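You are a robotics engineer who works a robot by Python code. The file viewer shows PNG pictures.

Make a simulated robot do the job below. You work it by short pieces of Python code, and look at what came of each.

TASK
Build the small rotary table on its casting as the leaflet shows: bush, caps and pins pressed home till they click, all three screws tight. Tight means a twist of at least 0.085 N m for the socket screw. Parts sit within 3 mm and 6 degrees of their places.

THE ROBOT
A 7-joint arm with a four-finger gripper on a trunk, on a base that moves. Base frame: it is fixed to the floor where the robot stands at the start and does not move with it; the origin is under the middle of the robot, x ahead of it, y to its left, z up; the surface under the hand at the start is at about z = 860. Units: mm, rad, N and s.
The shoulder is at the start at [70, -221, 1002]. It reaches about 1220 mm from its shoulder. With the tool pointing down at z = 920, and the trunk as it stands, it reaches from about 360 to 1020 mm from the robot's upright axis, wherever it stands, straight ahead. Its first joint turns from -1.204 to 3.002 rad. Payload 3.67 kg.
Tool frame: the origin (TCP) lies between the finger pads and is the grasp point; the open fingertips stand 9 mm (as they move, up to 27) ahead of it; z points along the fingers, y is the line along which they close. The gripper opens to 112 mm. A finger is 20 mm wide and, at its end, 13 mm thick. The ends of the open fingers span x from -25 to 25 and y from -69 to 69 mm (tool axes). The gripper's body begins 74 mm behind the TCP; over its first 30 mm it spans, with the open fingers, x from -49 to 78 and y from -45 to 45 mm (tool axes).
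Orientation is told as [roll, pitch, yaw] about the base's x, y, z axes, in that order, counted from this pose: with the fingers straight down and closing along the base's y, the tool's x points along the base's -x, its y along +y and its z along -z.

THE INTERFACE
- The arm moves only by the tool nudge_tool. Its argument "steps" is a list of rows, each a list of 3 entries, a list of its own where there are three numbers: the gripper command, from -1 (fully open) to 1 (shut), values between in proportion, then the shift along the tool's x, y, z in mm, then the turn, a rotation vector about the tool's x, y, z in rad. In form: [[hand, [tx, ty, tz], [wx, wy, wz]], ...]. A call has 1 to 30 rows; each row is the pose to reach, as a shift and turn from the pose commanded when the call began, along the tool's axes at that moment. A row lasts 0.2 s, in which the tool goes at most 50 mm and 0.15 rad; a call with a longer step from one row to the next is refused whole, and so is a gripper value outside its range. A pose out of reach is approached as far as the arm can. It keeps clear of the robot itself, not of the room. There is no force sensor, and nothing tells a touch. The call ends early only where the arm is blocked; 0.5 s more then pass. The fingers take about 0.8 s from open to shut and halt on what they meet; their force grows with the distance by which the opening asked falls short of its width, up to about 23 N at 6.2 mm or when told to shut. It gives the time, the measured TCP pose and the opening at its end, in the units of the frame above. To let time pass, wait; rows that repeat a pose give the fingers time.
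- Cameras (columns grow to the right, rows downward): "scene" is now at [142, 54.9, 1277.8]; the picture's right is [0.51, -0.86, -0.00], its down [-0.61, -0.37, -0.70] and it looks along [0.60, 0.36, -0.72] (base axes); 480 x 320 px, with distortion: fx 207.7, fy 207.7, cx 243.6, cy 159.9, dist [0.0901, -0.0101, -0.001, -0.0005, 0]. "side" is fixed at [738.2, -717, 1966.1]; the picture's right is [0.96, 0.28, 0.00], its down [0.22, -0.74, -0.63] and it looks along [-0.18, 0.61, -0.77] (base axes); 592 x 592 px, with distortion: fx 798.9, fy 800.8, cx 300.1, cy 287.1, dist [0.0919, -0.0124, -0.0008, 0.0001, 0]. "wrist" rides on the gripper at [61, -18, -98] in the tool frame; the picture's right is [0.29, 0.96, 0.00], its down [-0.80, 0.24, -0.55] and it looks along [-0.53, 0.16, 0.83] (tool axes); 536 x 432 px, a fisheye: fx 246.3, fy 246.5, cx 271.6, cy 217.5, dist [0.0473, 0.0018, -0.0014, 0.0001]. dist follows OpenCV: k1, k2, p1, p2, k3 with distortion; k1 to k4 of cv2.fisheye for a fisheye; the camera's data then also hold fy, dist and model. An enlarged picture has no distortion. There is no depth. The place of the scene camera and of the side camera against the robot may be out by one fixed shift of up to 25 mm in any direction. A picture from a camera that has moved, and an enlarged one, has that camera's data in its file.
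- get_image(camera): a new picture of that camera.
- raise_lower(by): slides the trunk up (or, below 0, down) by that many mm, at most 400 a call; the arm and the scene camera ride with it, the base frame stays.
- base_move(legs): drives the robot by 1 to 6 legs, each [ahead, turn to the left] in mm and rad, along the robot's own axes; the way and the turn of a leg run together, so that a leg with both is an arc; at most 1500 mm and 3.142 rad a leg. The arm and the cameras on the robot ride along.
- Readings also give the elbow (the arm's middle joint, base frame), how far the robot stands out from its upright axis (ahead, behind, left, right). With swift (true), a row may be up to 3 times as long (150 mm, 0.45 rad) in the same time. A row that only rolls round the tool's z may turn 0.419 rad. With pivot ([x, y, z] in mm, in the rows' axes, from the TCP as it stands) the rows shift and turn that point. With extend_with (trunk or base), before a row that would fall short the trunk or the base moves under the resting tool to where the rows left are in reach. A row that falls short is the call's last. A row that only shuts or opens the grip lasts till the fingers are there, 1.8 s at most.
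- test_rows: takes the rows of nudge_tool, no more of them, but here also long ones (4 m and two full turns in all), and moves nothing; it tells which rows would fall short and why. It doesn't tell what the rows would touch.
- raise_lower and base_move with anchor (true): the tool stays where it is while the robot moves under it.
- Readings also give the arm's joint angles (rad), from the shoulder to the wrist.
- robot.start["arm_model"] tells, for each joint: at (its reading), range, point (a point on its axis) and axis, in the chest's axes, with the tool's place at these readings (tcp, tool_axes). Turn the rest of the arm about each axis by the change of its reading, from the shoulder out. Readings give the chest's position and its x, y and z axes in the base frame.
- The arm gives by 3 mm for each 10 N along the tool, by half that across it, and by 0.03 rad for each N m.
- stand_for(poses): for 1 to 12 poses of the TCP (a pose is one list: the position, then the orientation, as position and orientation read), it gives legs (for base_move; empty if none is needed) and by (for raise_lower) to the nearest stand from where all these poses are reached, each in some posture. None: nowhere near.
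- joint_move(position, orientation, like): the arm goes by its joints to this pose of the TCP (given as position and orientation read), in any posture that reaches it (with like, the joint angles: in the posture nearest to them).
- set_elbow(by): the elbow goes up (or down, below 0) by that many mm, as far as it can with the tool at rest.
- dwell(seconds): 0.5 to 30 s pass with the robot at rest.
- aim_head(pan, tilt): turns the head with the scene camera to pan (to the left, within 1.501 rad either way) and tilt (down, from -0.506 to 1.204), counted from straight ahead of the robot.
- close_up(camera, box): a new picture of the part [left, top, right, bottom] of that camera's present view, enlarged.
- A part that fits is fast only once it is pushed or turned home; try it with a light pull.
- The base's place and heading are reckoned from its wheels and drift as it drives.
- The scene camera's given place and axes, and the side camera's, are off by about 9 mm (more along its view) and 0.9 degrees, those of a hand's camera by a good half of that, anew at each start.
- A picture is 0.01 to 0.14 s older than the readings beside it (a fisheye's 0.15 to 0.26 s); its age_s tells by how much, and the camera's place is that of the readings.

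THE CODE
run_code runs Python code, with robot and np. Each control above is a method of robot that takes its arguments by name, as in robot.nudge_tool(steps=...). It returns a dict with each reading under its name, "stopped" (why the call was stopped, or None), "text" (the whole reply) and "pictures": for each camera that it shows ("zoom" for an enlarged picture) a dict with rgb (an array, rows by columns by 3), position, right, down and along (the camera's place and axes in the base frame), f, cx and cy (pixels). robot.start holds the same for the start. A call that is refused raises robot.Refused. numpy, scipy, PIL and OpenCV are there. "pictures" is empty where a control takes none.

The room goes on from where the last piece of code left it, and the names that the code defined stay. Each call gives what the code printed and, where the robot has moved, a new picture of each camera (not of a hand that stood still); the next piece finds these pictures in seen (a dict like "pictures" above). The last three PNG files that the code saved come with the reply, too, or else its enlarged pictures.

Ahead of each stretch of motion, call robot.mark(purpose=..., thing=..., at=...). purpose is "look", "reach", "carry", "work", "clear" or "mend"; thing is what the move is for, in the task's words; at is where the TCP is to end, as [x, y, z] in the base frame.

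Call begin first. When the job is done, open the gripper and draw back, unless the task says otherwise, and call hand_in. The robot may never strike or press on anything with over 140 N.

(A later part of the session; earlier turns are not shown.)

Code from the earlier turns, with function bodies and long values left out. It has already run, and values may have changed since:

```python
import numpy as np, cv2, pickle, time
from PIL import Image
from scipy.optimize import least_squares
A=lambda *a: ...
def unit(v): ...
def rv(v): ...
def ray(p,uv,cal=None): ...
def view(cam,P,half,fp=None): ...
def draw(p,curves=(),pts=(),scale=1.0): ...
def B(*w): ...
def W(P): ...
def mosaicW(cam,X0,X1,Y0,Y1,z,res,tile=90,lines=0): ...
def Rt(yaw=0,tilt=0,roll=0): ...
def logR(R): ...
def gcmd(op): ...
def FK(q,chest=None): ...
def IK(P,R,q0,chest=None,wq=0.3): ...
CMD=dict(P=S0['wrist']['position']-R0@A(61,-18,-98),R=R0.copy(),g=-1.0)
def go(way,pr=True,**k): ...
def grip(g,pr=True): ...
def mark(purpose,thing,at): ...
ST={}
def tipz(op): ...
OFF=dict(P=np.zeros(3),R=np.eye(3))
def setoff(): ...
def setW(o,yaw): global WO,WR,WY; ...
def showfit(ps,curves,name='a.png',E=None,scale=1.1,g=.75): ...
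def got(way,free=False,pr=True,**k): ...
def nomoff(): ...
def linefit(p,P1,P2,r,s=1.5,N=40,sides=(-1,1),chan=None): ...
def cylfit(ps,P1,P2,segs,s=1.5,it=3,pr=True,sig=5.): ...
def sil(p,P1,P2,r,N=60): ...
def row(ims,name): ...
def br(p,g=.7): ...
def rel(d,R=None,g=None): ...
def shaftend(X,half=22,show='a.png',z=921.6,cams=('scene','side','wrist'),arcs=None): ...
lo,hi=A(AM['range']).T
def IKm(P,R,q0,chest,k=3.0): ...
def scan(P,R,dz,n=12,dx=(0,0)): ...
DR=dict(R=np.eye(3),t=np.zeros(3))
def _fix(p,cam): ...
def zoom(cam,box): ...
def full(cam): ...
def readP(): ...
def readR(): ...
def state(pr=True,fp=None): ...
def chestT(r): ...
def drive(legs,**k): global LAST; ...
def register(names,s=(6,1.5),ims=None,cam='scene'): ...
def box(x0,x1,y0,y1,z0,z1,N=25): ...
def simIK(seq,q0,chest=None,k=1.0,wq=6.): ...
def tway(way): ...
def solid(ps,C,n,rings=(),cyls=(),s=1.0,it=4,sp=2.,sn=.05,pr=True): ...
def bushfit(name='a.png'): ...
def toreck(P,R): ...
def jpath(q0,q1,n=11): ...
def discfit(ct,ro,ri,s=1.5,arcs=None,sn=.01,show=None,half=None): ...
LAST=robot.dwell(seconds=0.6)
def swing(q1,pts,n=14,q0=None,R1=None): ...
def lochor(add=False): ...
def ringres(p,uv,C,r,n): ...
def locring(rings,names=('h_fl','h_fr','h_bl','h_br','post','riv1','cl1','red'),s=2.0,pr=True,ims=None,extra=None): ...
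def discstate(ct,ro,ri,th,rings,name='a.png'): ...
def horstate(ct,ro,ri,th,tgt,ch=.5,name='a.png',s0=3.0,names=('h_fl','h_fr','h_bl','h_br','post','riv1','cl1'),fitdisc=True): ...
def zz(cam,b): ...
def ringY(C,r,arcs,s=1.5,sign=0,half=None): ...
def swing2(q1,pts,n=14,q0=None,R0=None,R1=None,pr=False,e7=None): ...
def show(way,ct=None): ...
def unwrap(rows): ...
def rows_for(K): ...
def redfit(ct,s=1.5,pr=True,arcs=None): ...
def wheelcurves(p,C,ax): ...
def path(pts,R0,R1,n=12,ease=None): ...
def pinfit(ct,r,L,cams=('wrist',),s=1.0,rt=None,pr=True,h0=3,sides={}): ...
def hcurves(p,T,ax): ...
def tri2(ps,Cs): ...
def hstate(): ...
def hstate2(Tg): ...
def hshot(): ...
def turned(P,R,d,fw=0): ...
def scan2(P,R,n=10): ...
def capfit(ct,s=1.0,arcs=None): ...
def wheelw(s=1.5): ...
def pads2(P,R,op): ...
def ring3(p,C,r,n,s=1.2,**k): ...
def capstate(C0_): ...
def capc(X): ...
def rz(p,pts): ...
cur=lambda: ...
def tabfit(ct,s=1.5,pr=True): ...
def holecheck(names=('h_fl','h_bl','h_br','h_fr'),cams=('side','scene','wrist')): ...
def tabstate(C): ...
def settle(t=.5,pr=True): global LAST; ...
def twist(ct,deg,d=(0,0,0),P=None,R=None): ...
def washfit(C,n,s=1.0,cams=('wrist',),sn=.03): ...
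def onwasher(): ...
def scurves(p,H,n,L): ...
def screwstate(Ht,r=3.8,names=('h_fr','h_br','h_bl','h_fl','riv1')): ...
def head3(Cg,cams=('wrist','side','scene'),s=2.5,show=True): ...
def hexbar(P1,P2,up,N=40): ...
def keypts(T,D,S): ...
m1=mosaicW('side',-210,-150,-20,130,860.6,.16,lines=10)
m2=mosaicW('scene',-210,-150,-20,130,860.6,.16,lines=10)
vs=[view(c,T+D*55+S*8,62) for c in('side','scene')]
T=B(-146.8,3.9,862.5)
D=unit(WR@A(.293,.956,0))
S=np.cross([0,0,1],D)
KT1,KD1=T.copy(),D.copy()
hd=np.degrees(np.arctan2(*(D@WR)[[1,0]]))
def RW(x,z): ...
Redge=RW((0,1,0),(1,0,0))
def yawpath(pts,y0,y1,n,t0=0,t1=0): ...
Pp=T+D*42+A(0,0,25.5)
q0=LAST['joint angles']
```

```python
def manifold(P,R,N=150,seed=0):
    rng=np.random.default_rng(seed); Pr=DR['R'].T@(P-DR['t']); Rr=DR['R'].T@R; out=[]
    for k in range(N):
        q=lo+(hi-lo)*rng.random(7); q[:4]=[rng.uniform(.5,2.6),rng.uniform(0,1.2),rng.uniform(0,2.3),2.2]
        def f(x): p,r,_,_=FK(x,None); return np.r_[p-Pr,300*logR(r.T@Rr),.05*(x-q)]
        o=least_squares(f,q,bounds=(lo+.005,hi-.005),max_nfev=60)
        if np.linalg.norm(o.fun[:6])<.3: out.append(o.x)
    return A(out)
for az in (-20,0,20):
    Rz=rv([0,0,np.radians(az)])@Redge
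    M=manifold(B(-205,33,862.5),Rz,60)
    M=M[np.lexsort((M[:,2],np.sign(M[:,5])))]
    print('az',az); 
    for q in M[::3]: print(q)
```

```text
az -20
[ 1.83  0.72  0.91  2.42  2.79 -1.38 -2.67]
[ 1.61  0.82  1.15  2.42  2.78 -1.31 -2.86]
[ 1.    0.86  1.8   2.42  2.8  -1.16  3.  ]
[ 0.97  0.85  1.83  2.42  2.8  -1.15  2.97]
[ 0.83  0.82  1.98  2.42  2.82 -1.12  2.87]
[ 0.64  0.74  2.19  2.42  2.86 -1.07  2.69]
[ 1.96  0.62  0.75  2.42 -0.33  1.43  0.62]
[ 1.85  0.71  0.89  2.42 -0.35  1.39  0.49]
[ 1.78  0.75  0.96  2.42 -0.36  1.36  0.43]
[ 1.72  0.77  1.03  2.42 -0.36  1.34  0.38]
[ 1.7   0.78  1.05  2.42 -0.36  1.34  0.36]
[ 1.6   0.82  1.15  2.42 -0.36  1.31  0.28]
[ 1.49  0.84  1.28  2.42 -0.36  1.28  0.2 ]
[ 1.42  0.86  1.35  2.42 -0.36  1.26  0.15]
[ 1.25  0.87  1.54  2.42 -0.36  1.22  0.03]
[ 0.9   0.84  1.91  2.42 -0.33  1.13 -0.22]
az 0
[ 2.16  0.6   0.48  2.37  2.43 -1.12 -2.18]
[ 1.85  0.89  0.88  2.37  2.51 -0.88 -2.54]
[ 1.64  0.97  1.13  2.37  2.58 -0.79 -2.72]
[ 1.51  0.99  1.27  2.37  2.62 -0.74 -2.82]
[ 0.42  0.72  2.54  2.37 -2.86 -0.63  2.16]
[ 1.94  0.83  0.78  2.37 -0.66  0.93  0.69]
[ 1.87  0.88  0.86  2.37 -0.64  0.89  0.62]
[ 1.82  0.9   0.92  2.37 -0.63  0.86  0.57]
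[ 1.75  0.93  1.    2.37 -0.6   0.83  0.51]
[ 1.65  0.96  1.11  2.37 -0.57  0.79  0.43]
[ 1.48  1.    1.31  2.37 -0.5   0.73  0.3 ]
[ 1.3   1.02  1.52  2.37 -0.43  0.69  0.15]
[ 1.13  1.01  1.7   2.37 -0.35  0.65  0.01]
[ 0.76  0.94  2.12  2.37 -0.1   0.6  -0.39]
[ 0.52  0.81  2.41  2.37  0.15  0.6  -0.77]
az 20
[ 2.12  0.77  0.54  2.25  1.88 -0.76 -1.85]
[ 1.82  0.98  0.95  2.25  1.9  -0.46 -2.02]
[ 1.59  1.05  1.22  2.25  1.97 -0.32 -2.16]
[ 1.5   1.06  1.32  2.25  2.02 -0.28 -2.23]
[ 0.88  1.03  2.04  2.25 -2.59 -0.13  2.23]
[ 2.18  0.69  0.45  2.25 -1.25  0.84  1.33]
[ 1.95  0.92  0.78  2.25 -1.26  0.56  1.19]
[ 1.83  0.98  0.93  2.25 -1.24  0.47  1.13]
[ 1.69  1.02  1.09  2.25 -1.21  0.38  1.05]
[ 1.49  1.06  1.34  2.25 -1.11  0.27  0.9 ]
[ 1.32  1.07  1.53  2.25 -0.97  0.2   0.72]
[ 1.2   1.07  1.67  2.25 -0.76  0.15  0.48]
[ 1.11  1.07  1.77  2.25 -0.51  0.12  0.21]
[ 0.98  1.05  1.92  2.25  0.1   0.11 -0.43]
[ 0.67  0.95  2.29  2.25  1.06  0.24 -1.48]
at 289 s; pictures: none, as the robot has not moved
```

```python
print([round(float(tipz(o)),2) for o in (0,6,12,18,24,30)], gcmd(18), gcmd(4))
def rollpath(pts,R0,R1,extra,n,ep=lambda s:s,er=lambda s:s,el=lambda s:s):
    "z axis turns by the shortest way, the roll about it is the rest (+extra full turns)"
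    pts=A(pts); L=np.r_[0,np.cumsum(np.linalg.norm(np.diff(pts,axis=0),axis=1))]
    ax=np.cross(R0[:,2],R1[:,2]); an=np.arctan2(np.linalg.norm(ax),R0[:,2]@R1[:,2]); ax=unit(ax) if an>1e-6 else A(0,0,1.)
    Rm=rv(ax*an)@R0; ro=logR(Rm.T@R1)[2]+extra*2*np.pi; way=[]
    for s in np.arange(1,n+1)/n:
        way.append((A([np.interp(el(s)*L[-1],L,pts[:,k]) for k in range(3)]),rv(ax*an*ep(s))@R0@rv([0,0,ro*er(s)])))
    print('pitch',np.degrees(an).round(),'roll',np.degrees(ro).round()); return way
Rp=Rt(hd-180); Pp=KT1+KD1*38+A(0,0,25.3)
nomoff(); print(OFF['P'])
w1=rollpath([CMD['P'],B(-125,-110,985),B(-140,-75,1012),B(-140,-10,1012),Pp+A(0,0,80),Pp+A(0,0,30)],CMD['R'],Rp,1,16,ep=lambda s:1-(1-min(1,s/.75))**1.6)
show(w1)
Pe=B(-141,45,888)
w2=yawpath([Pp,Pe],hd-180,0,3)
print(tway(w1+[(Pp,Rp)]+w2))
o=simIK([(P,R,0) for P,R in w1+[(Pp,Rp)]+w2],LAST['joint angles'])
for i,(q,e) in enumerate(o): print(i,q,round(e,1))
```

```text
[24.83, 25.61, 26.21, 26.64, 26.9, 27.0] 0.6785714285714286 0.9285714285714286
[ 0.32  0.71 -0.66]
pitch 86.0 roll 287.0
[-106. -116.  944.] [ 0.97 -0.   -0.25] tip [ -81. -116.  938.] box [-205. -101.  922.] cam [-169. -125. 1050.] 
[-114. -113.  961.] [ 0.9  -0.   -0.43] tip [ -90. -113.  949.] box [-212.  -85.  963.] cam [-159. -149. 1070.] 
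[-121. -111.  977.] [ 0.82 -0.   -0.58] tip [-100. -111.  962.] box [-211.  -72. 1006.] cam [-155. -169. 1081.] 
[-128. -103.  990.] [ 0.71 -0.   -0.7 ] tip [-110. -103.  972.] box [-203.  -56. 1043.] cam [-160. -178. 1083.] 
[-134.  -89. 1001.] [ 0.6 -0.  -0.8] tip [-118.  -89.  980.] box [-188.  -40. 1073.] cam [-171. -174. 1083.] 
[-140.  -76. 1012.] [ 0.48 -0.   -0.88] tip [-127.  -76.  989.] box [-170.  -29. 1098.] cam [-189. -162. 1085.] 
[-140.  -57. 1012.] [ 0.36 -0.   -0.93] tip [-131.  -57.  988.] box [-146.  -18. 1106.] cam [-204. -137. 1081.] 
[-140.  -39. 1012.] [ 0.26  0.   -0.97] tip [-133.  -39.  987.] box [-125.  -10. 1109.] cam [-218. -104. 1082.] 
[-140.  -21. 1012.] [ 0.16  0.   -0.99] tip [-136.  -21.  986.] box [-109.   -5. 1108.] cam [-228.  -65. 1087.] 
[-140.   -4. 1007.] [ 0.09  0.   -1.  ] tip [-137.   -4.  981.] box [ -98.   -4. 1101.] cam [-232.  -23. 1088.] 
[-138.    9.  995.] [ 0.03  0.   -1.  ] tip [-138.    9.  969.] box [ -94.   -5. 1086.] cam [-227.   17. 1081.] 
[-137.   23.  983.] [-0.  0. -1.] tip [-137.   23.  957.] box [ -97.   -5. 1073.] cam [-217.   57. 1071.] 
[-136.   37.  971.] [-0.  0. -1.] tip [-136.   37.  945.] box [-107.   -3. 1061.] cam [-201.   94. 1059.] 
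[-136.   40.  954.] [-0.  0. -1.] tip [-136.   40.  928.] box [-120.   -6. 1044.] cam [-180.  115. 1042.] 
[-136.   40.  936.] [-0.  0. -1.] tip [-136.   40.  910.] box [-135.   -9. 1026.] cam [-155.  125. 1024.] 
[-136.   40.  918.] [-0.  0. -1.] tip [-136.   40.  892.] box [-150.   -7. 1008.] cam [-128.  127. 1006.] 
every row is in reach
0 [ 1.25  0.93  1.96  2.01 -2.34 -0.57 -2.17] 0.1
1 [ 1.33  0.91  1.98  2.   -2.09 -0.79 -2.01] 0.1
2 [ 1.4   0.87  2.    1.96 -1.93 -1.   -1.77] 0.1
3 [ 1.47  0.82  1.99  1.92 -1.82 -1.19 -1.48] 0.1
4 [ 1.53  0.77  1.98  1.88 -1.73 -1.36 -1.17] 0.1
5 [ 1.58  0.72  1.96  1.84 -1.66 -1.5  -0.85] 0.1
6 [ 1.63  0.67  1.93  1.8  -1.6  -1.61 -0.51] 0.1
7 [ 1.66  0.62  1.89  1.76 -1.54 -1.69 -0.17] 0.1
8 [ 1.69  0.57  1.86  1.73 -1.48 -1.75  0.17] 0.1
9 [ 1.72  0.54  1.81  1.71 -1.44 -1.79  0.5 ] 0.0
10 [ 1.74  0.51  1.77  1.7  -1.4  -1.8   0.83] 0.0
11 [ 1.75  0.5   1.73  1.71 -1.38 -1.79  1.17] 0.0
12 [ 1.76  0.49  1.7   1.73 -1.37 -1.76  1.5 ] 0.0
13 [ 1.76  0.49  1.66  1.74 -1.37 -1.72  1.82] 0.0
14 [ 1.76  0.5   1.63  1.75 -1.38 -1.68  2.13] 0.0
15 [ 1.76  0.5   1.59  1.76 -1.38 -1.65  2.45] 0.0
16 [ 1.73  0.5   1.57  1.78 -1.41 -1.62  2.45] 0.0
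17 [ 1.72  0.5   1.59  1.78 -1.43 -1.63  1.84] 0.1
18 [ 1.7   0.51  1.61  1.79 -1.44 -1.65  1.22] 0.1
19 [ 1.69  0.51  1.63  1.8  -1.45 -1.66  0.61] 0.1
at 289 s; pictures: scene, wrist, side
```

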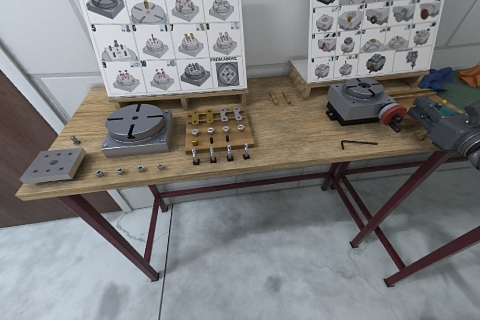

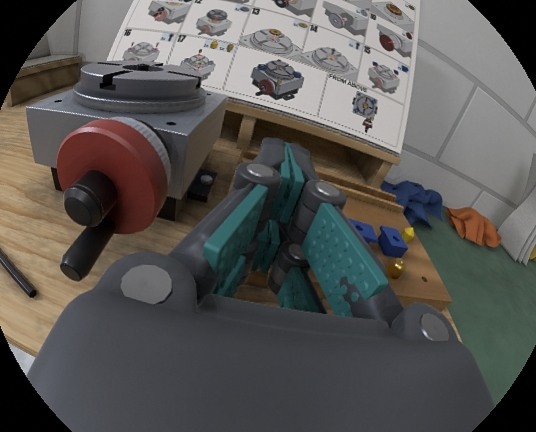

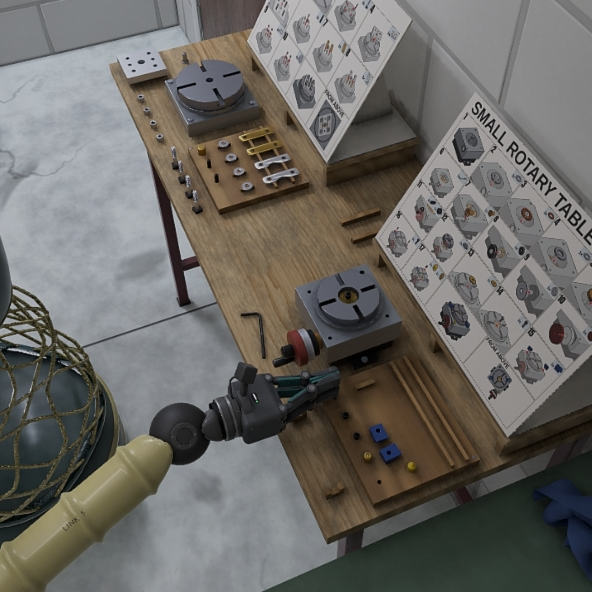

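```python
OFF.update(P=A(.8,.4,-2.4),R=np.eye(3))
Pp=KT1+KD1*38+A(0,0,25.2)
mark('mend','hex key',Pp)
w1=rollpath([CMD['P']+OFF['P'],B(-125,-110,985),B(-140,-75,1012),B(-140,-10,1012),Pp+A(0,0,80),Pp+A(0,0,22)],CMD['R'],Rp,1,32,ep=lambda s:1-(1-min(1,s/.75))**1.6,er=lambda s:min(1,s/.95))
w1=[(P,R,1+(gcmd(18)-1)*min(1,max(0,(i-12)/10))) for i,(P,R) in enumerate(w1)]
got(w1,w=.145); settle()
```

```text
pitch 86.0 roll 287.0
TCP W [-136.65   41.15  909.93] true-cmd [-0.11  0.72 -2.17] read-cmd [ 1.63 -1.01 -3.84] mrad [-4.24  2.69  1.58] open 18.4 q [ 1.82  0.5   1.5   1.76 -1.35 -1.58  2.43] t 298.2
TCP W [-136.75   41.16  910.12] true-cmd [-0.21  0.73 -1.98] read-cmd [ 1.57 -1.09 -3.74] mrad [-4.06  2.58  2.01] open 18.4 q [ 1.82  0.5   1.5   1.76 -1.35 -1.58  2.43] t 298.7
at 299 s; pictures: scene, wrist, side
```

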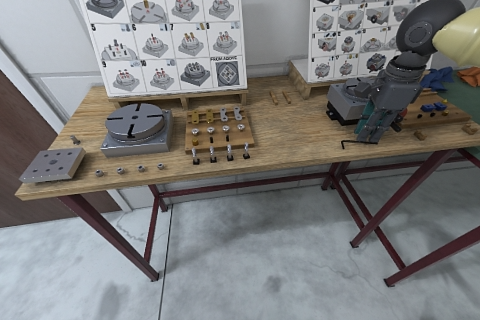

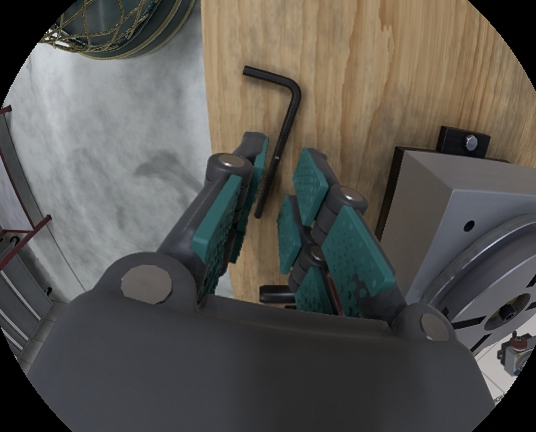

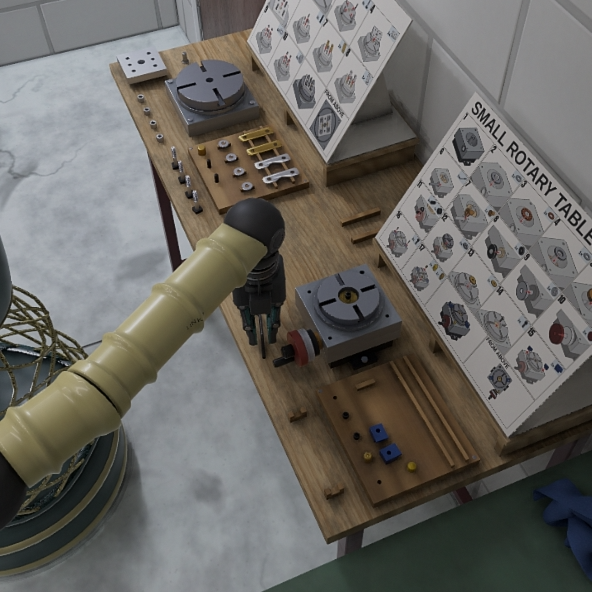

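```python
print(ST.keys())
S1=np.cross([0,0,1],KD1)
vw=view('wrist',KT1+KD1*50+S1*8,62); vs=view('side',KT1+KD1*35+A(0,0,15),55); vc=view('scene',KT1+KD1*50+A(0,0,15),60)
edge=[np.linspace(B(-175.5,0,860),B(-175.5,120,860),60)]
cv=keypts(KT1,KD1,S1)+edge+pads2(ST['P'],ST['R'],18.4)
row([draw(vw,cv,scale=1.5),draw(vs,cv,scale=1.3)],'a.png'); row([draw(vc,cv,scale=2)],'b.png')
```

```text
dict_keys(['P', 'R', 'fp', 'fid'])
at 299 s; pictures: a.png, b.png
```

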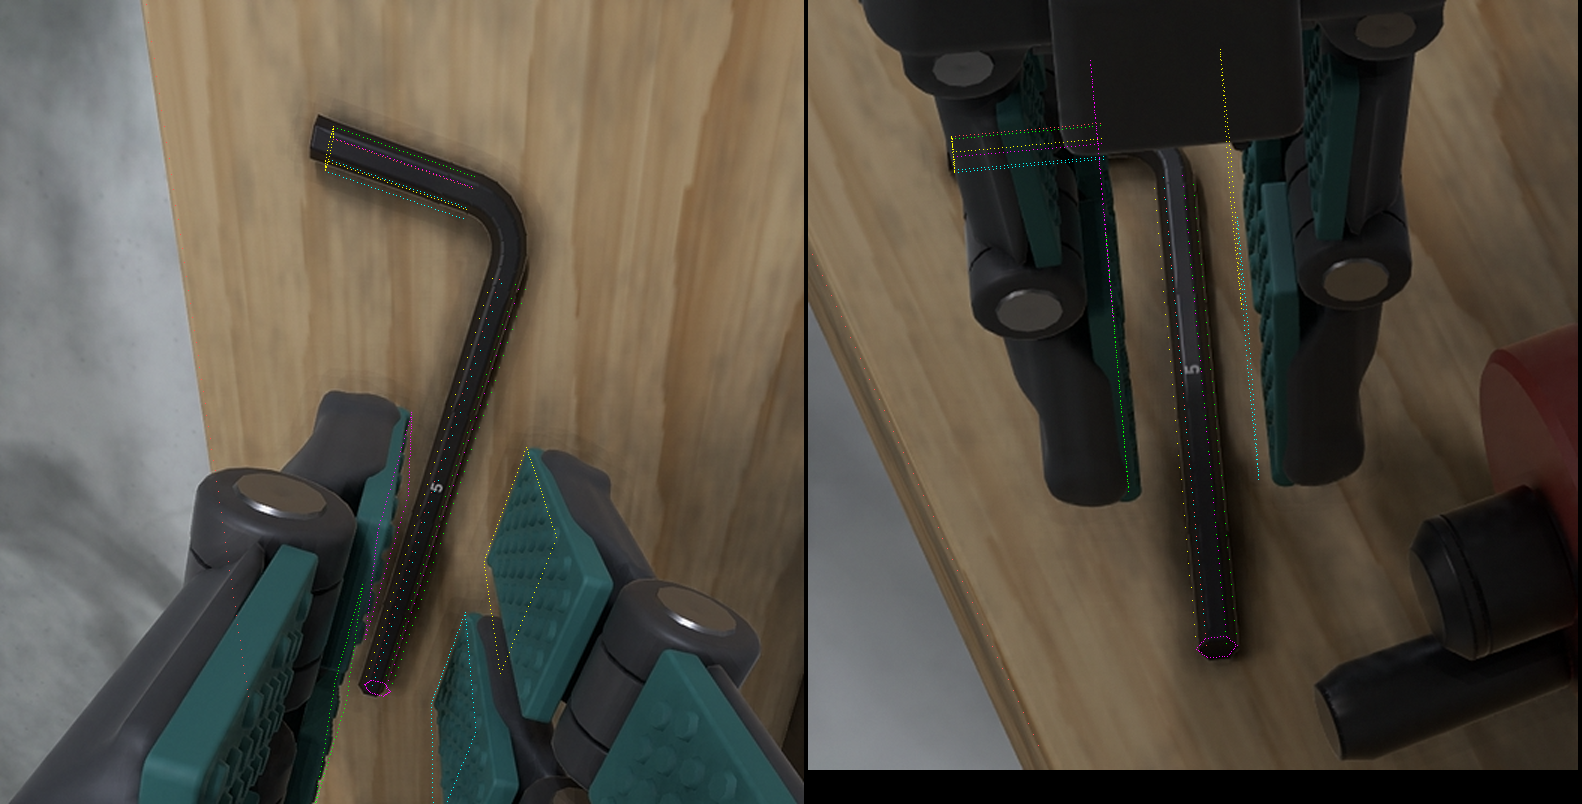

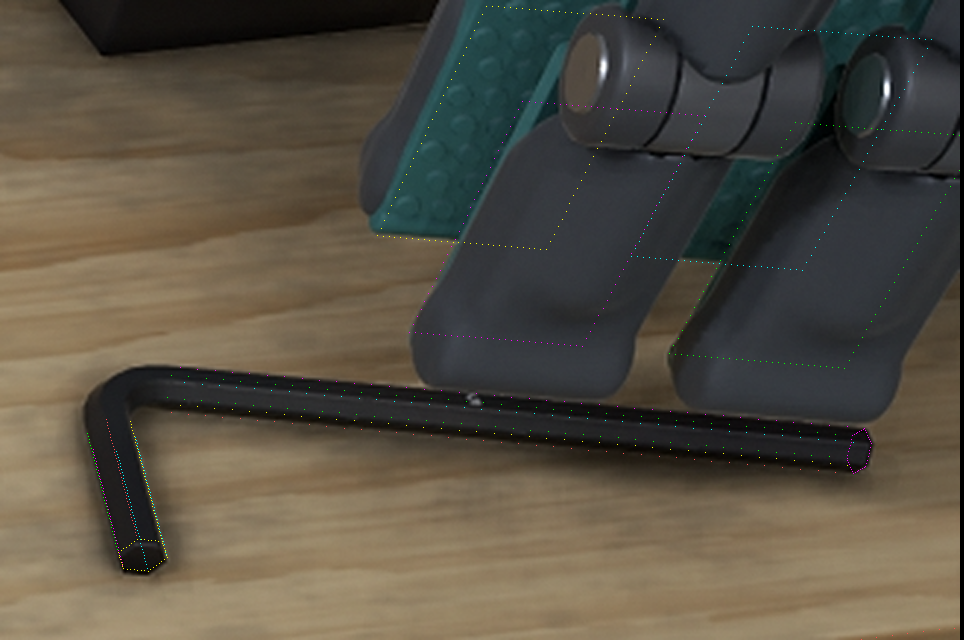

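```python
setoff(); print(OFF)
Pp=KT1+KD1*38; Pp[2]=B(0,0,886.1)[2]
mark('mend','hex key',Pp)
got([(Pp+A(0,0,8),Rp,gcmd(14)),(Pp+A(0,0,1.0),Rp,gcmd(12))],v=14,tail=False,pr=False)
got([(Pp,Rp,gcmd(3))],v=3,hold=4); settle()
vw=view('wrist',KT1+KD1*55+S1*8,55); vs=view('side',KT1+KD1*20+A(0,0,5),30)
cv=keypts(KT1,KD1,S1)
row([draw(vw,cv,scale=1.5),draw(vs,cv,scale=1.3)],'a.png')
```

```text
{'P': array([-0.63,  0.43, -1.98]), 'R': array([[ 1., -0., -0.],
       [ 0.,  1.,  0.],
       [ 0., -0.,  1.]])}
TCP W [-134.1    38.42  887.2 ] true-cmd [ 1.35 -1.08 -0.88] read-cmd [ 1.55 -1.7  -1.42] mrad [-6.22  1.67 -5.35] open 6.5 q [ 1.79  0.5   1.49  1.77 -1.38 -1.56  2.44] t 300.8
TCP W [-134.11   38.42  887.2 ] true-cmd [ 1.34 -1.08 -0.88] read-cmd [ 1.55 -1.7  -1.42] mrad [-6.2   1.68 -5.39] open 6.5 q [ 1.79  0.5   1.49  1.77 -1.38 -1.56  2.44] t 301.3
at 301 s; pictures: scene, wrist, side, a.png
```

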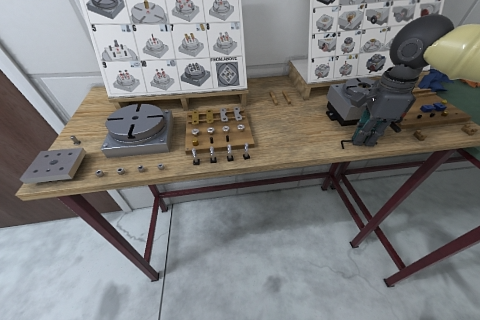

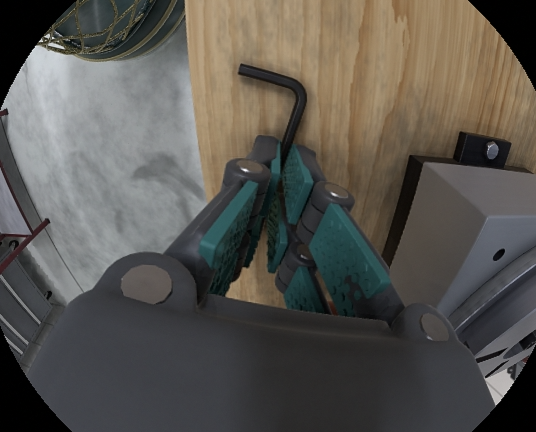

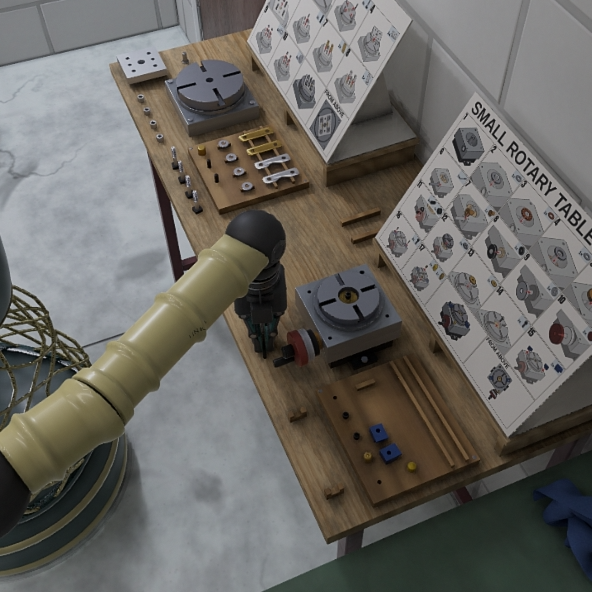

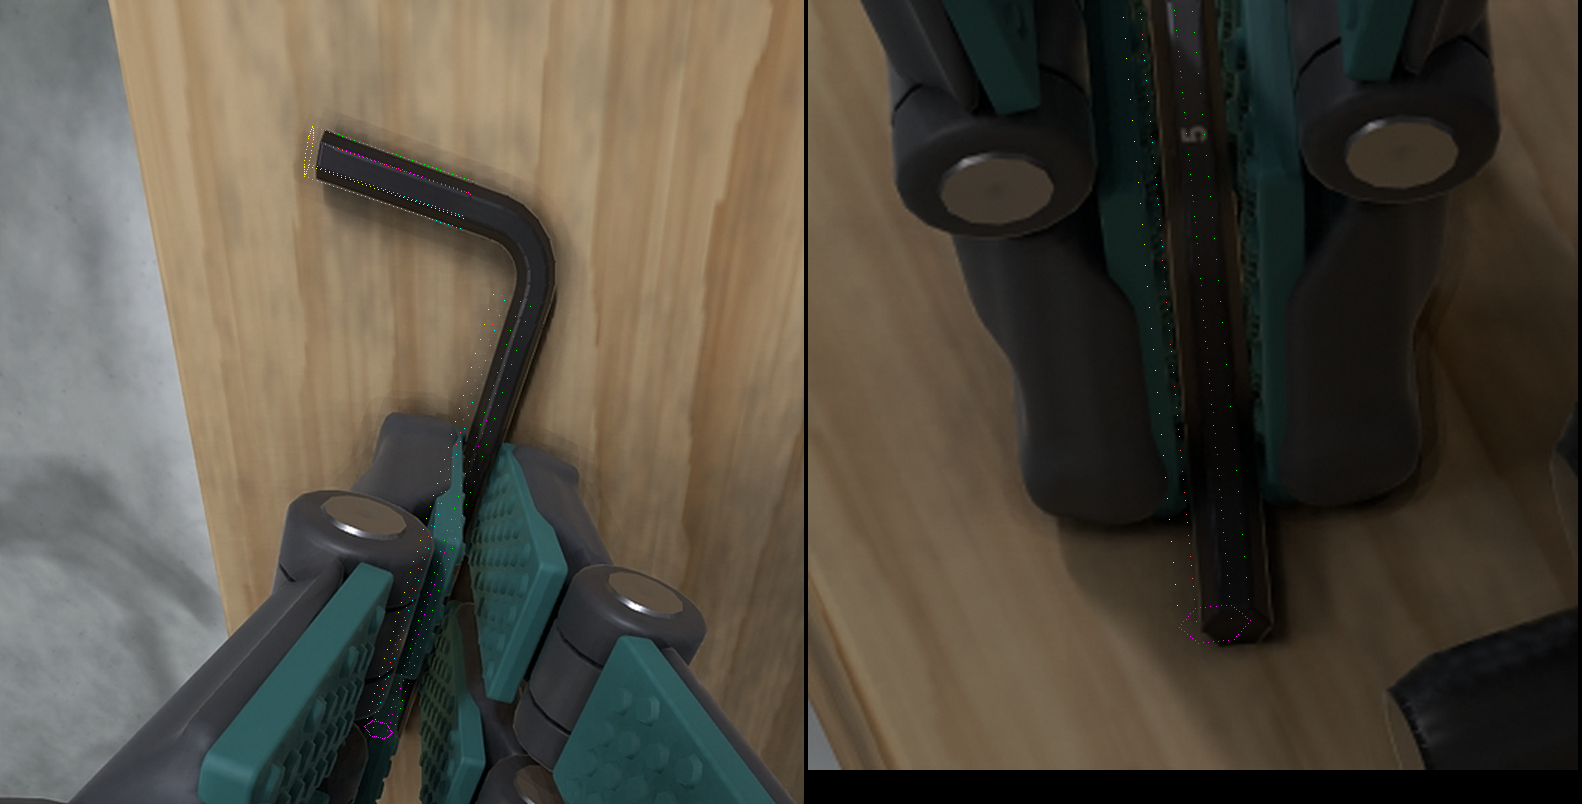

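```python
Pe=B(-139.5,45,886.9); mark('mend','hex key',Pe)
Pc=CMD['P']+A(0,0,.8); Pe_c=Pe-A(1,-.2,-2.0)
print(W(Pc),W(Pe_c))
way=[(Pc,CMD['R'])]+yawpath([Pc,Pe_c],hd-180,0,12)
go(way,v=8,w=.11); settle()
KD2=WR@A(-1.,0,0); S2=np.cross([0,0,1],KD2); KT2=ST['P']-KD2*36.7; KT2[2]=B(0,0,862.5)[2]
vw=view('wrist',KT2+KD2*65+S2*8,50); vs=view('side',KT2+KD2*55+S2*5,60)
cv=keypts(KT2,KD2,S2)+edge
row([draw(vw,cv,scale=1.5),draw(vs,cv,scale=1.3)],'a.png')
```

```text
[-135.45   39.51  888.88] [-140.15   45.79  888.9 ]
TCP W [-138.85   44.81  887.89] true-cmd [ 1.3  -0.98 -1.01] read-cmd [ 1.19  0.5  -2.34] mrad [-1.58 -2.64 -3.63] open 6.5 q [ 1.73  0.5   1.58  1.79 -1.42 -1.63  0.6 ] t 305.7
TCP W [-138.96   44.63  887.9 ] true-cmd [ 1.19 -1.16 -1.  ] read-cmd [ 1.06  0.35 -2.34] mrad [-1.53 -2.73 -4.15] open 6.5 q [ 1.73  0.5   1.58  1.79 -1.42 -1.63  0.6 ] t 306.2
at 306 s; pictures: scene, wrist, side, a.png
```

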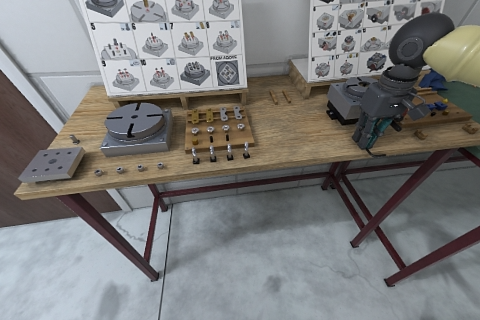

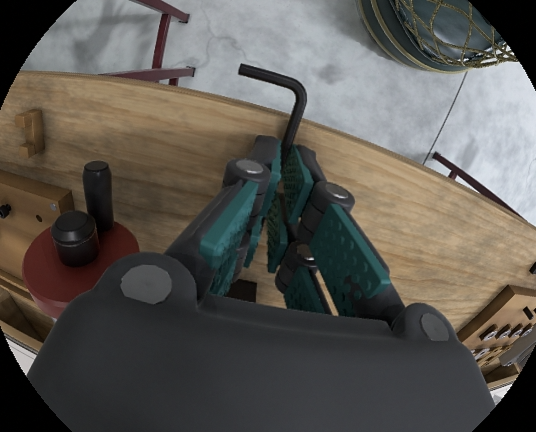

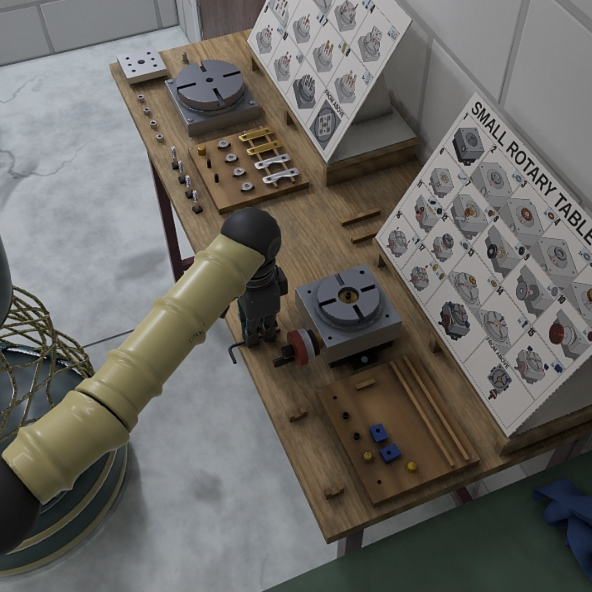

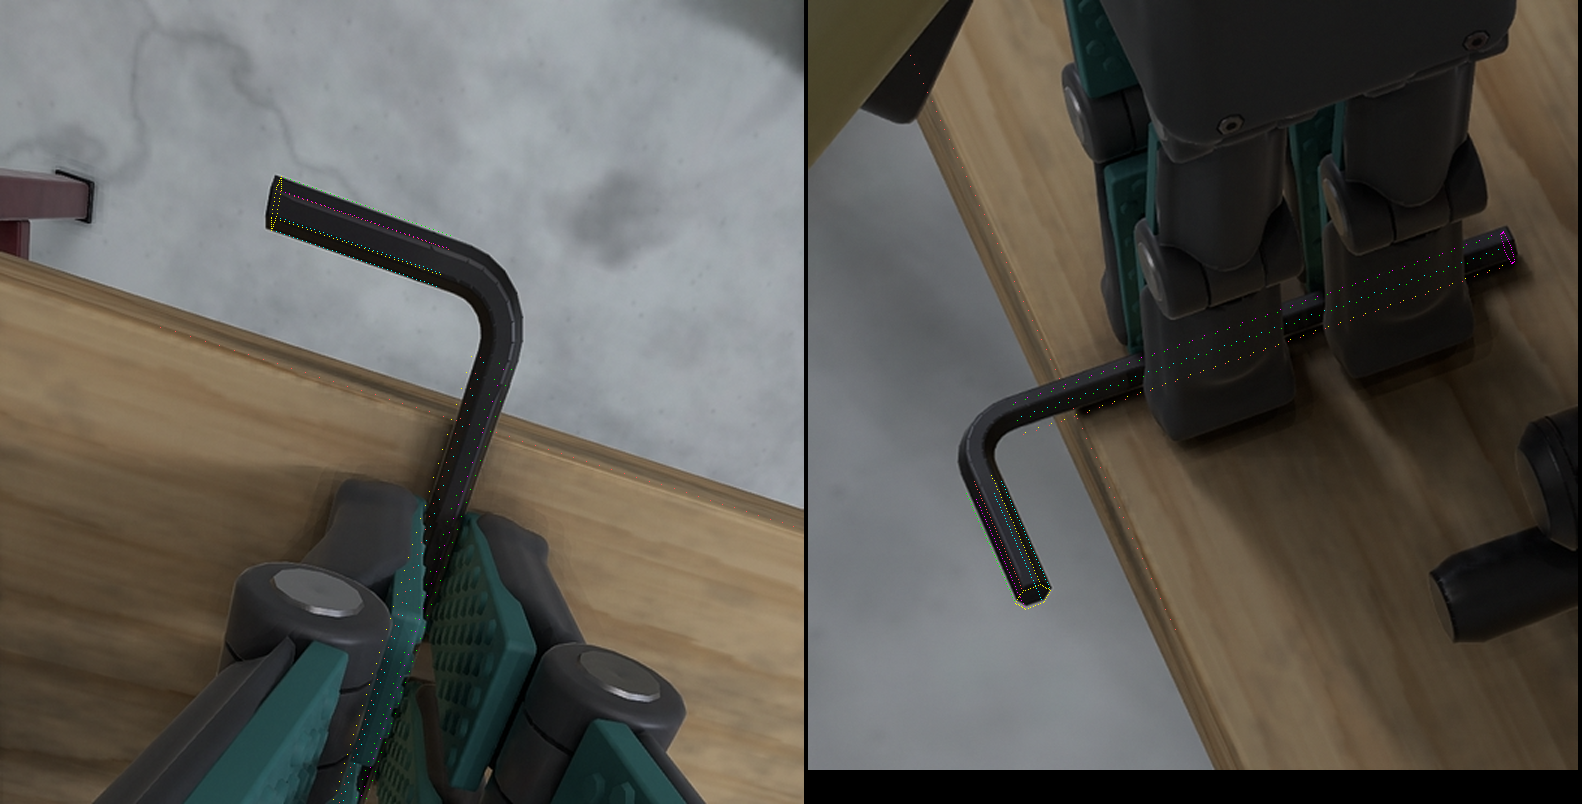

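```python
KT2=B(-102.2,44.8,862.5)
Yg=44.8-12
Pg=B(-175.5-1.8-27.4,Yg,862.5); Ppre=Pg+WR@A(-35,0,0)
q0=A(LAST['joint angles']); print(q0)
P0=CMD['P']+A(0,0,18)
pts=[P0,B(-150,44,925),B(-200,38,915),B(-240,Yg,885),Ppre+A(0,0,3)]
for q1 in ([1.3,1.02,1.52,2.37,-.43,.69,.15],[1.65,.96,1.11,2.37,-.57,.79,.43],[1.94,.83,.78,2.37,-.66,.93,.69]):
    q1=IK(DR['R'].T@(Ppre-DR['t']),DR['R'].T@Redge,A(q1)) if False else A(q1)
    wy=swing2(q1,pts,n=26,q0=q0,R1=Redge)
    print(q1,tway([(P0,CMD['R'])]+wy+[(Pg+A(0,0,3),Redge)]))
wy2=path(pts,CMD['R'],Redge,26)
print('geo',tway([(P0,CMD['R'])]+wy2+[(Pg+A(0,0,3),Redge)]))
show(wy[::2])
```

```text
[ 1.73  0.5   1.58  1.79 -1.42 -1.63  0.6 ]
[ 1.3   1.02  1.52  2.37 -0.43  0.69  0.15] every row is in reach
[ 1.65  0.96  1.11  2.37 -0.57  0.79  0.43] every row is in reach
[ 1.94  0.83  0.78  2.37 -0.66  0.93  0.69] every row is in reach
geo every row is in reach
[-143.   45.  912.] [ 0.07  0.06 -1.  ] tip [-141.   47.  886.] box [-100.   40. 1005.] cam [-234.   24.  993.] 
[-148.   44.  921.] [ 0.2   0.17 -0.97] tip [-143.   49.  896.] box [-118.   26. 1017.] cam [-249.   18.  987.] 
[-156.   43.  924.] [ 0.32  0.27 -0.91] tip [-148.   50.  900.] box [-139.   12. 1020.] cam [-266.   15.  974.] 
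[-167.   42.  922.] [ 0.43  0.37 -0.83] tip [-156.   51.  900.] box [-161.   -3. 1013.] cam [-282.   15.  956.] 
[-178.   41.  919.] [ 0.53  0.44 -0.72] tip [-164.   52.  901.] box [-184.  -17. 1004.] cam [-298.   18.  939.] 
[-188.   39.  917.] [ 0.63  0.49 -0.6 ] tip [-172.   52.  902.] box [-207.  -28.  992.] cam [-311.   25.  923.] 
[-199.   38.  915.] [ 0.72  0.5  -0.48] tip [-180.   51.  903.] box [-230.  -37.  978.] cam [-322.   35.  909.] 
[-208.   37.  909.] [ 0.8   0.48 -0.35] tip [-187.   50.  900.] box [-251.  -42.  958.] cam [-330.   47.  895.] 
[-216.   36.  903.] [ 0.87  0.43 -0.24] tip [-194.   47.  896.] box [-271.  -43.  939.] cam [-336.   61.  883.] 
[-225.   35.  896.] [ 0.92  0.36 -0.15] tip [-201.   44.  892.] box [-289.  -41.  920.] cam [-340.   75.  874.] 
[-234.   34.  890.] [ 0.96  0.26 -0.08] tip [-209.   40.  888.] box [-307.  -37.  903.] cam [-342.   89.  868.] 
[-240.   33.  882.] [ 0.99  0.16 -0.03] tip [-214.   37.  881.] box [-321.  -30.  888.] cam [-341.  102.  862.] 
[-240.   33.  871.] [ 1.    0.05 -0.01] tip [-214.   34.  871.] box [-327.  -21.  872.] cam [-332.  113.  852.]
at 306 s; pictures: scene, wrist, side
```

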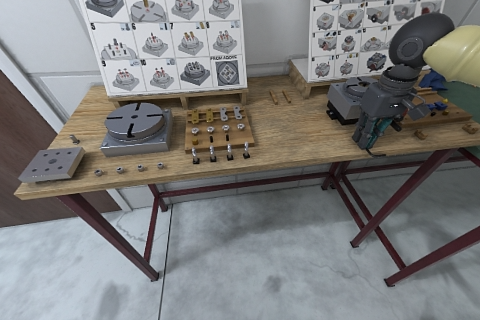

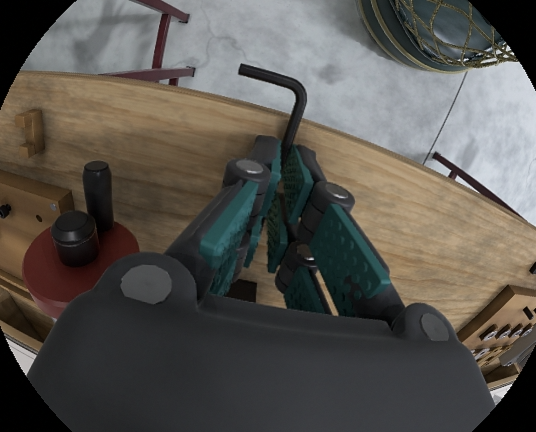

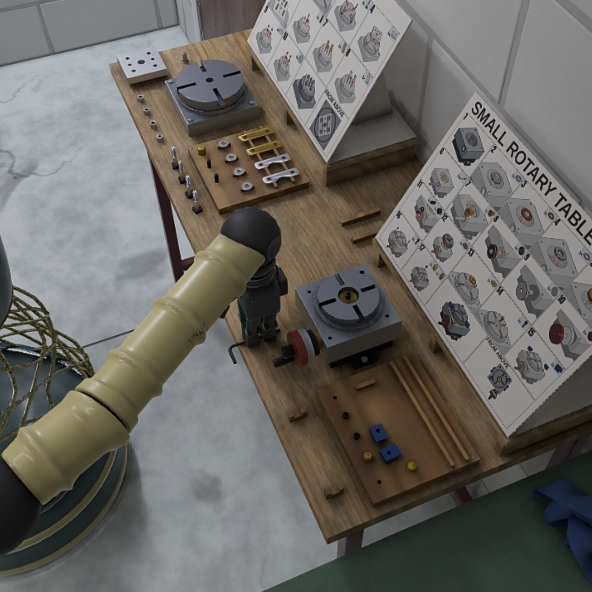

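```python
mark('mend','hex key',Ppre)
grip(gcmd(14),pr=False)
offL=A(.3,.3,-3)
pts=[P0,B(-150,44,928),B(-200,38,920),B(-243,Yg,890),Ppre-offL]
wy=swing2(A(1.65,.96,1.11,2.37,-.57,.79,.43),pts,n=26,q0=q0,R1=Redge)
go([(CMD['P']+A(0,0,6),CMD['R']),(P0,CMD['R'],gcmd(18))]+[(P,R,gcmd(24)) for P,R in wy],v=14,w=.11); settle(); print(LAST['stopped'])
```

```text
TCP W [-237.37   33.19  863.19] true-cmd [ 2.75  0.43 -2.31] read-cmd [ 2.15  1.51 -2.84] mrad [1.64 6.79 2.  ] open 23.4 q [ 0.38  0.79  2.56  2.43 -2.86 -0.61  2.21] t 314.0
TCP W [-237.37   33.19  863.3 ] true-cmd [ 2.75  0.44 -2.2 ] read-cmd [ 2.23  1.44 -2.74] mrad [1.5  6.77 2.  ] open 23.4 q [ 0.38  0.79  2.56  2.43 -2.86 -0.61  2.21] t 315.1
None
at 316 s; pictures: scene, wrist, side
```

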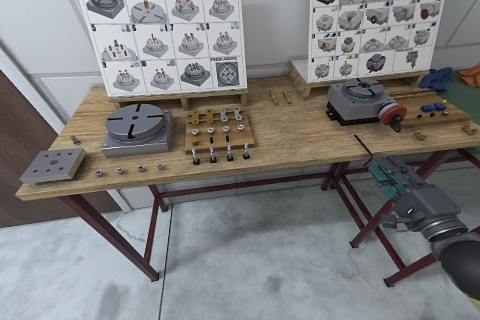

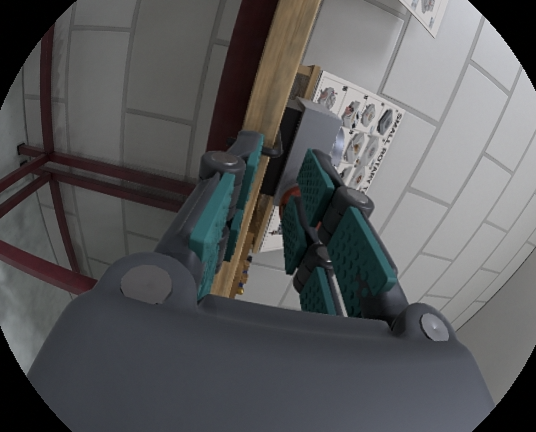

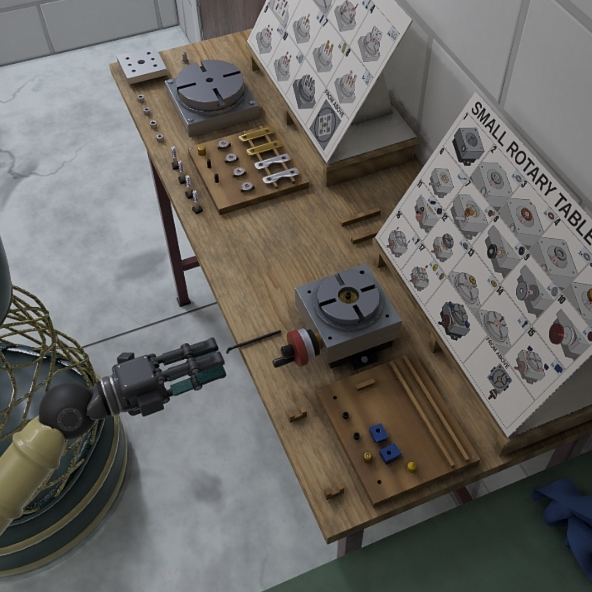

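```python
Cc=B(-185,42,855)
vw=view('wrist',Cc,45); vs=view('side',B(-155,42,858),65); vc=view('scene',B(-155,42,858),65)
row([vw['rgb'],vs['rgb'],vc['rgb']],'a.png')
row([draw(vw,scale=1.6),draw(vc,scale=2)],'b.png')
```

```text
at 317 s; pictures: a.png, b.png
```

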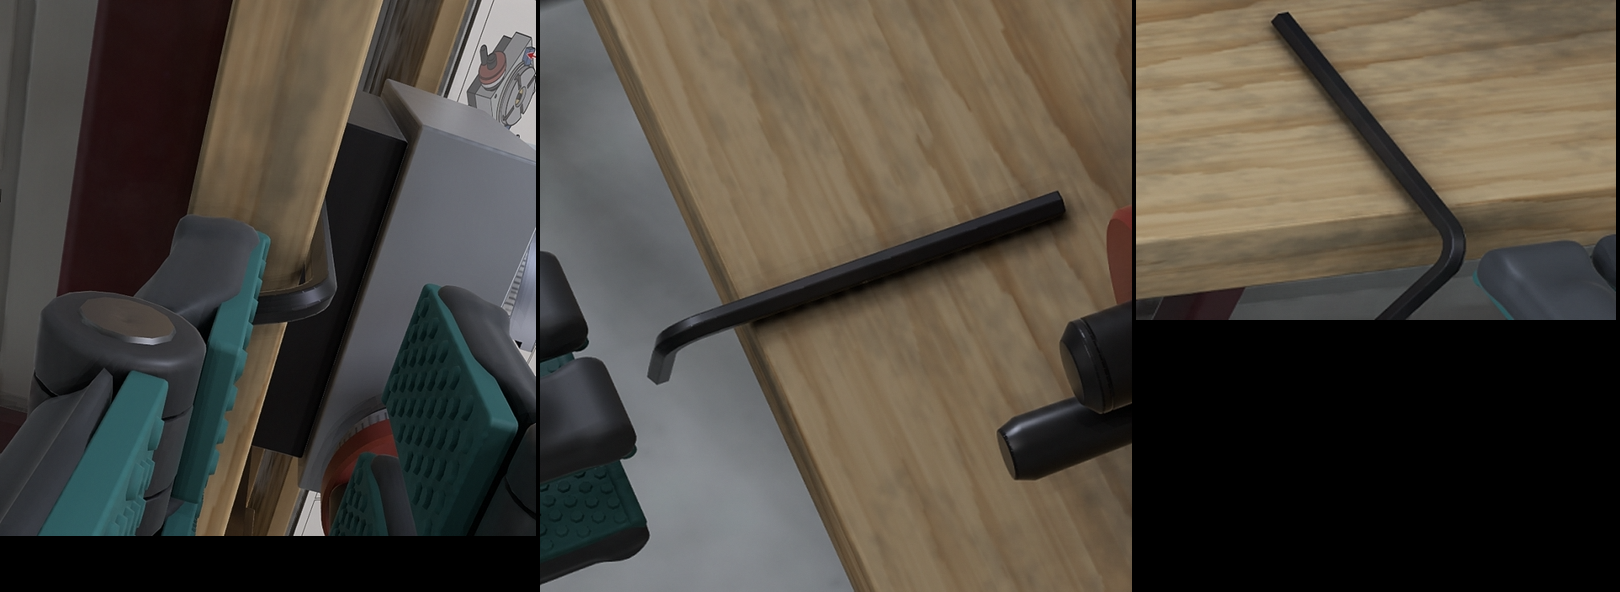

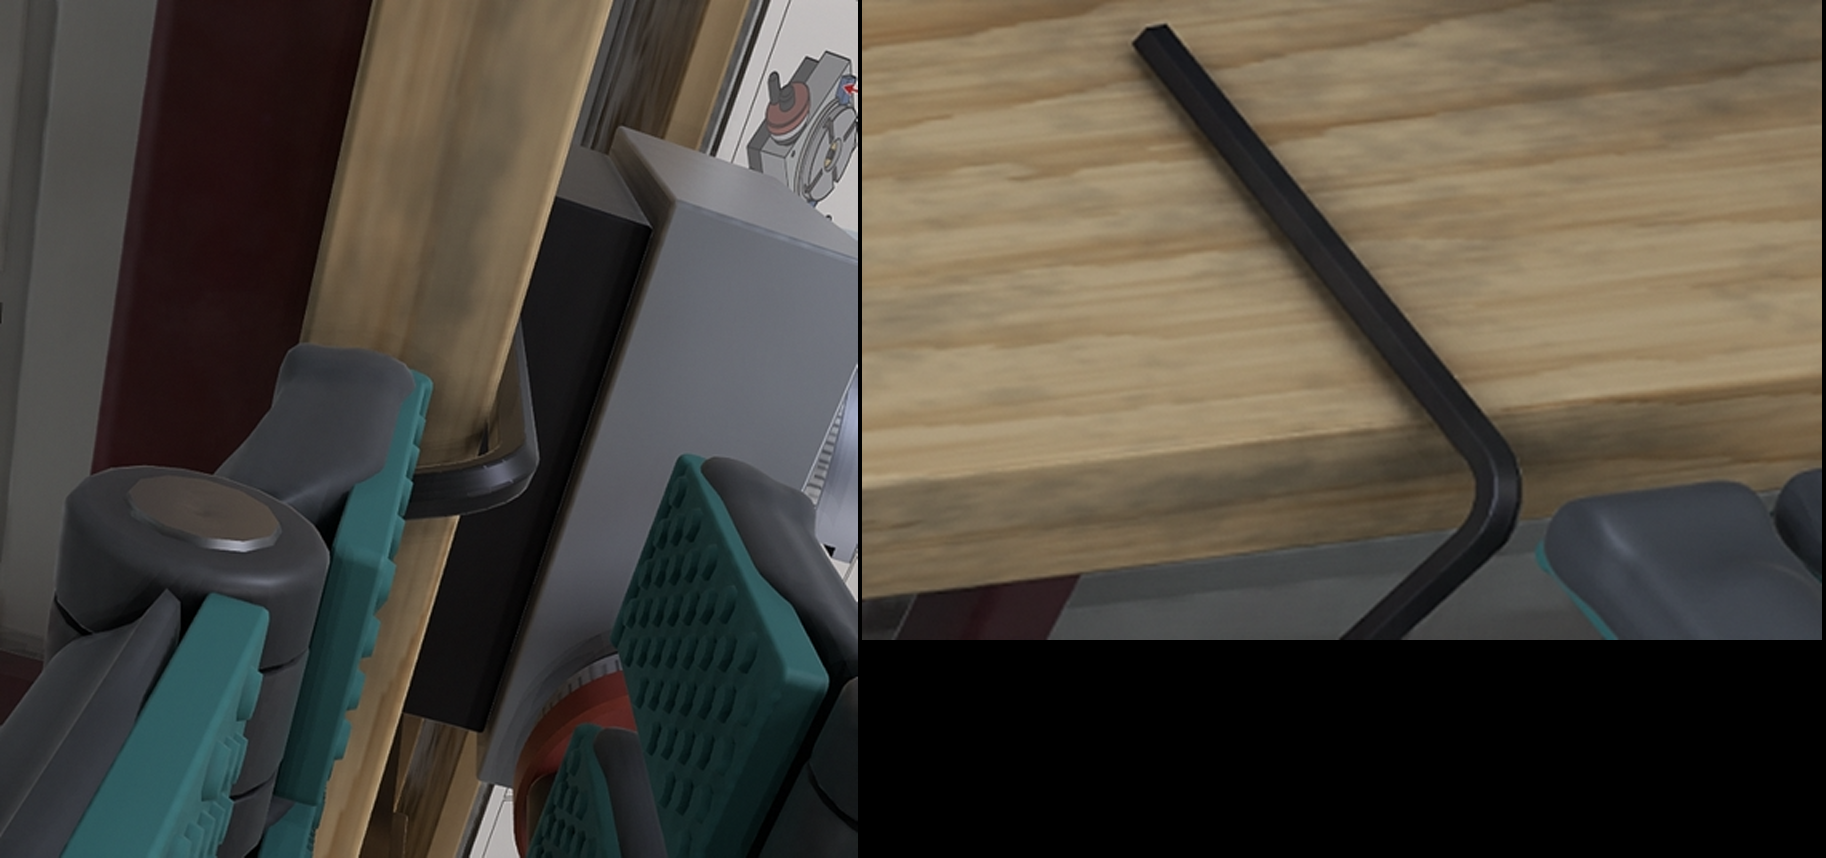

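```python
def keyfit(ps,T,D,S,it=3,s=1.2,pr=True,long=(4,78),short=(12,30),L=91.5,fixL=False):
    "silhouette lines of both arms; each treated as a hex bar"
    R=np.c_[D,S,np.cross(D,S)]; T=A(T)
    for k in range(it):
        E=[]
        for p in ps:
            for a,b,kind in ((T+R[:,0]*long[0],T+R[:,0]*long[1],0),(T+R[:,0]*L+R[:,1]*short[0],T+R[:,0]*L+R[:,1]*short[1],1)):
                try: uv=linefit(p,a,b,2.7,s,N=30)
                except Exception as e: continue
                if len(uv): E.append((p,kind,uv))
        def res(x):
            t=T+x[:3]; r=rv(x[3:])@R; out=[]
            for p,kind,uv in E:
                c,d=ray(p,uv); o,m=(t,r[:,0]) if kind==0 else (t+r[:,0]*L,r[:,1])
                n=unit(np.cross(d,m)); u=r[:,2]; v=np.cross(m,u)
                h=np.max([abs(n@(np.cos(a)*v+np.sin(a)*u)) for a in np.radians([0,60,120])],0)*2.887
                out.append((abs(n@(o-c))-h)/.12)
            return np.concatenate(out+[x[:3]/3,x[3:]/.2])
        o=least_squares(res,np.zeros(6),loss='cauchy',f_scale=3 if k==0 else 1,x_scale=[1,1,1,.02,.02,.02]); T=T+o.x[:3]; R=rv(o.x[3:])@R; s=max(.5,s*.6)
    if pr: print('tip',W(T),'D',R[:,0]@WR*100,'S',R[:,1]@WR*100,'inl %.2f'%np.mean(abs(o.fun)<1.5))
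    return T,R[:,0],R[:,1]
vc=view('scene',B(-170,38,850),75)
T,D,S=keyfit([vs,vc],B(-102.2,41.9,862.5),WR@A(-1.,0,0),WR@A(0,-.5,-.866),s=2)
cv=keypts(T,D,S)
row([draw(vs,cv,scale=1.5),draw(vc,cv,scale=2)],'a.png'); row([draw(vw,cv,scale=1.6)],'b.png')
```

```text
tip [-100.51   40.91  861.16] D [-99.92   2.88   2.77] S [ -3.92 -56.89 -82.14] inl 0.40
at 317 s; pictures: a.png, b.png
```

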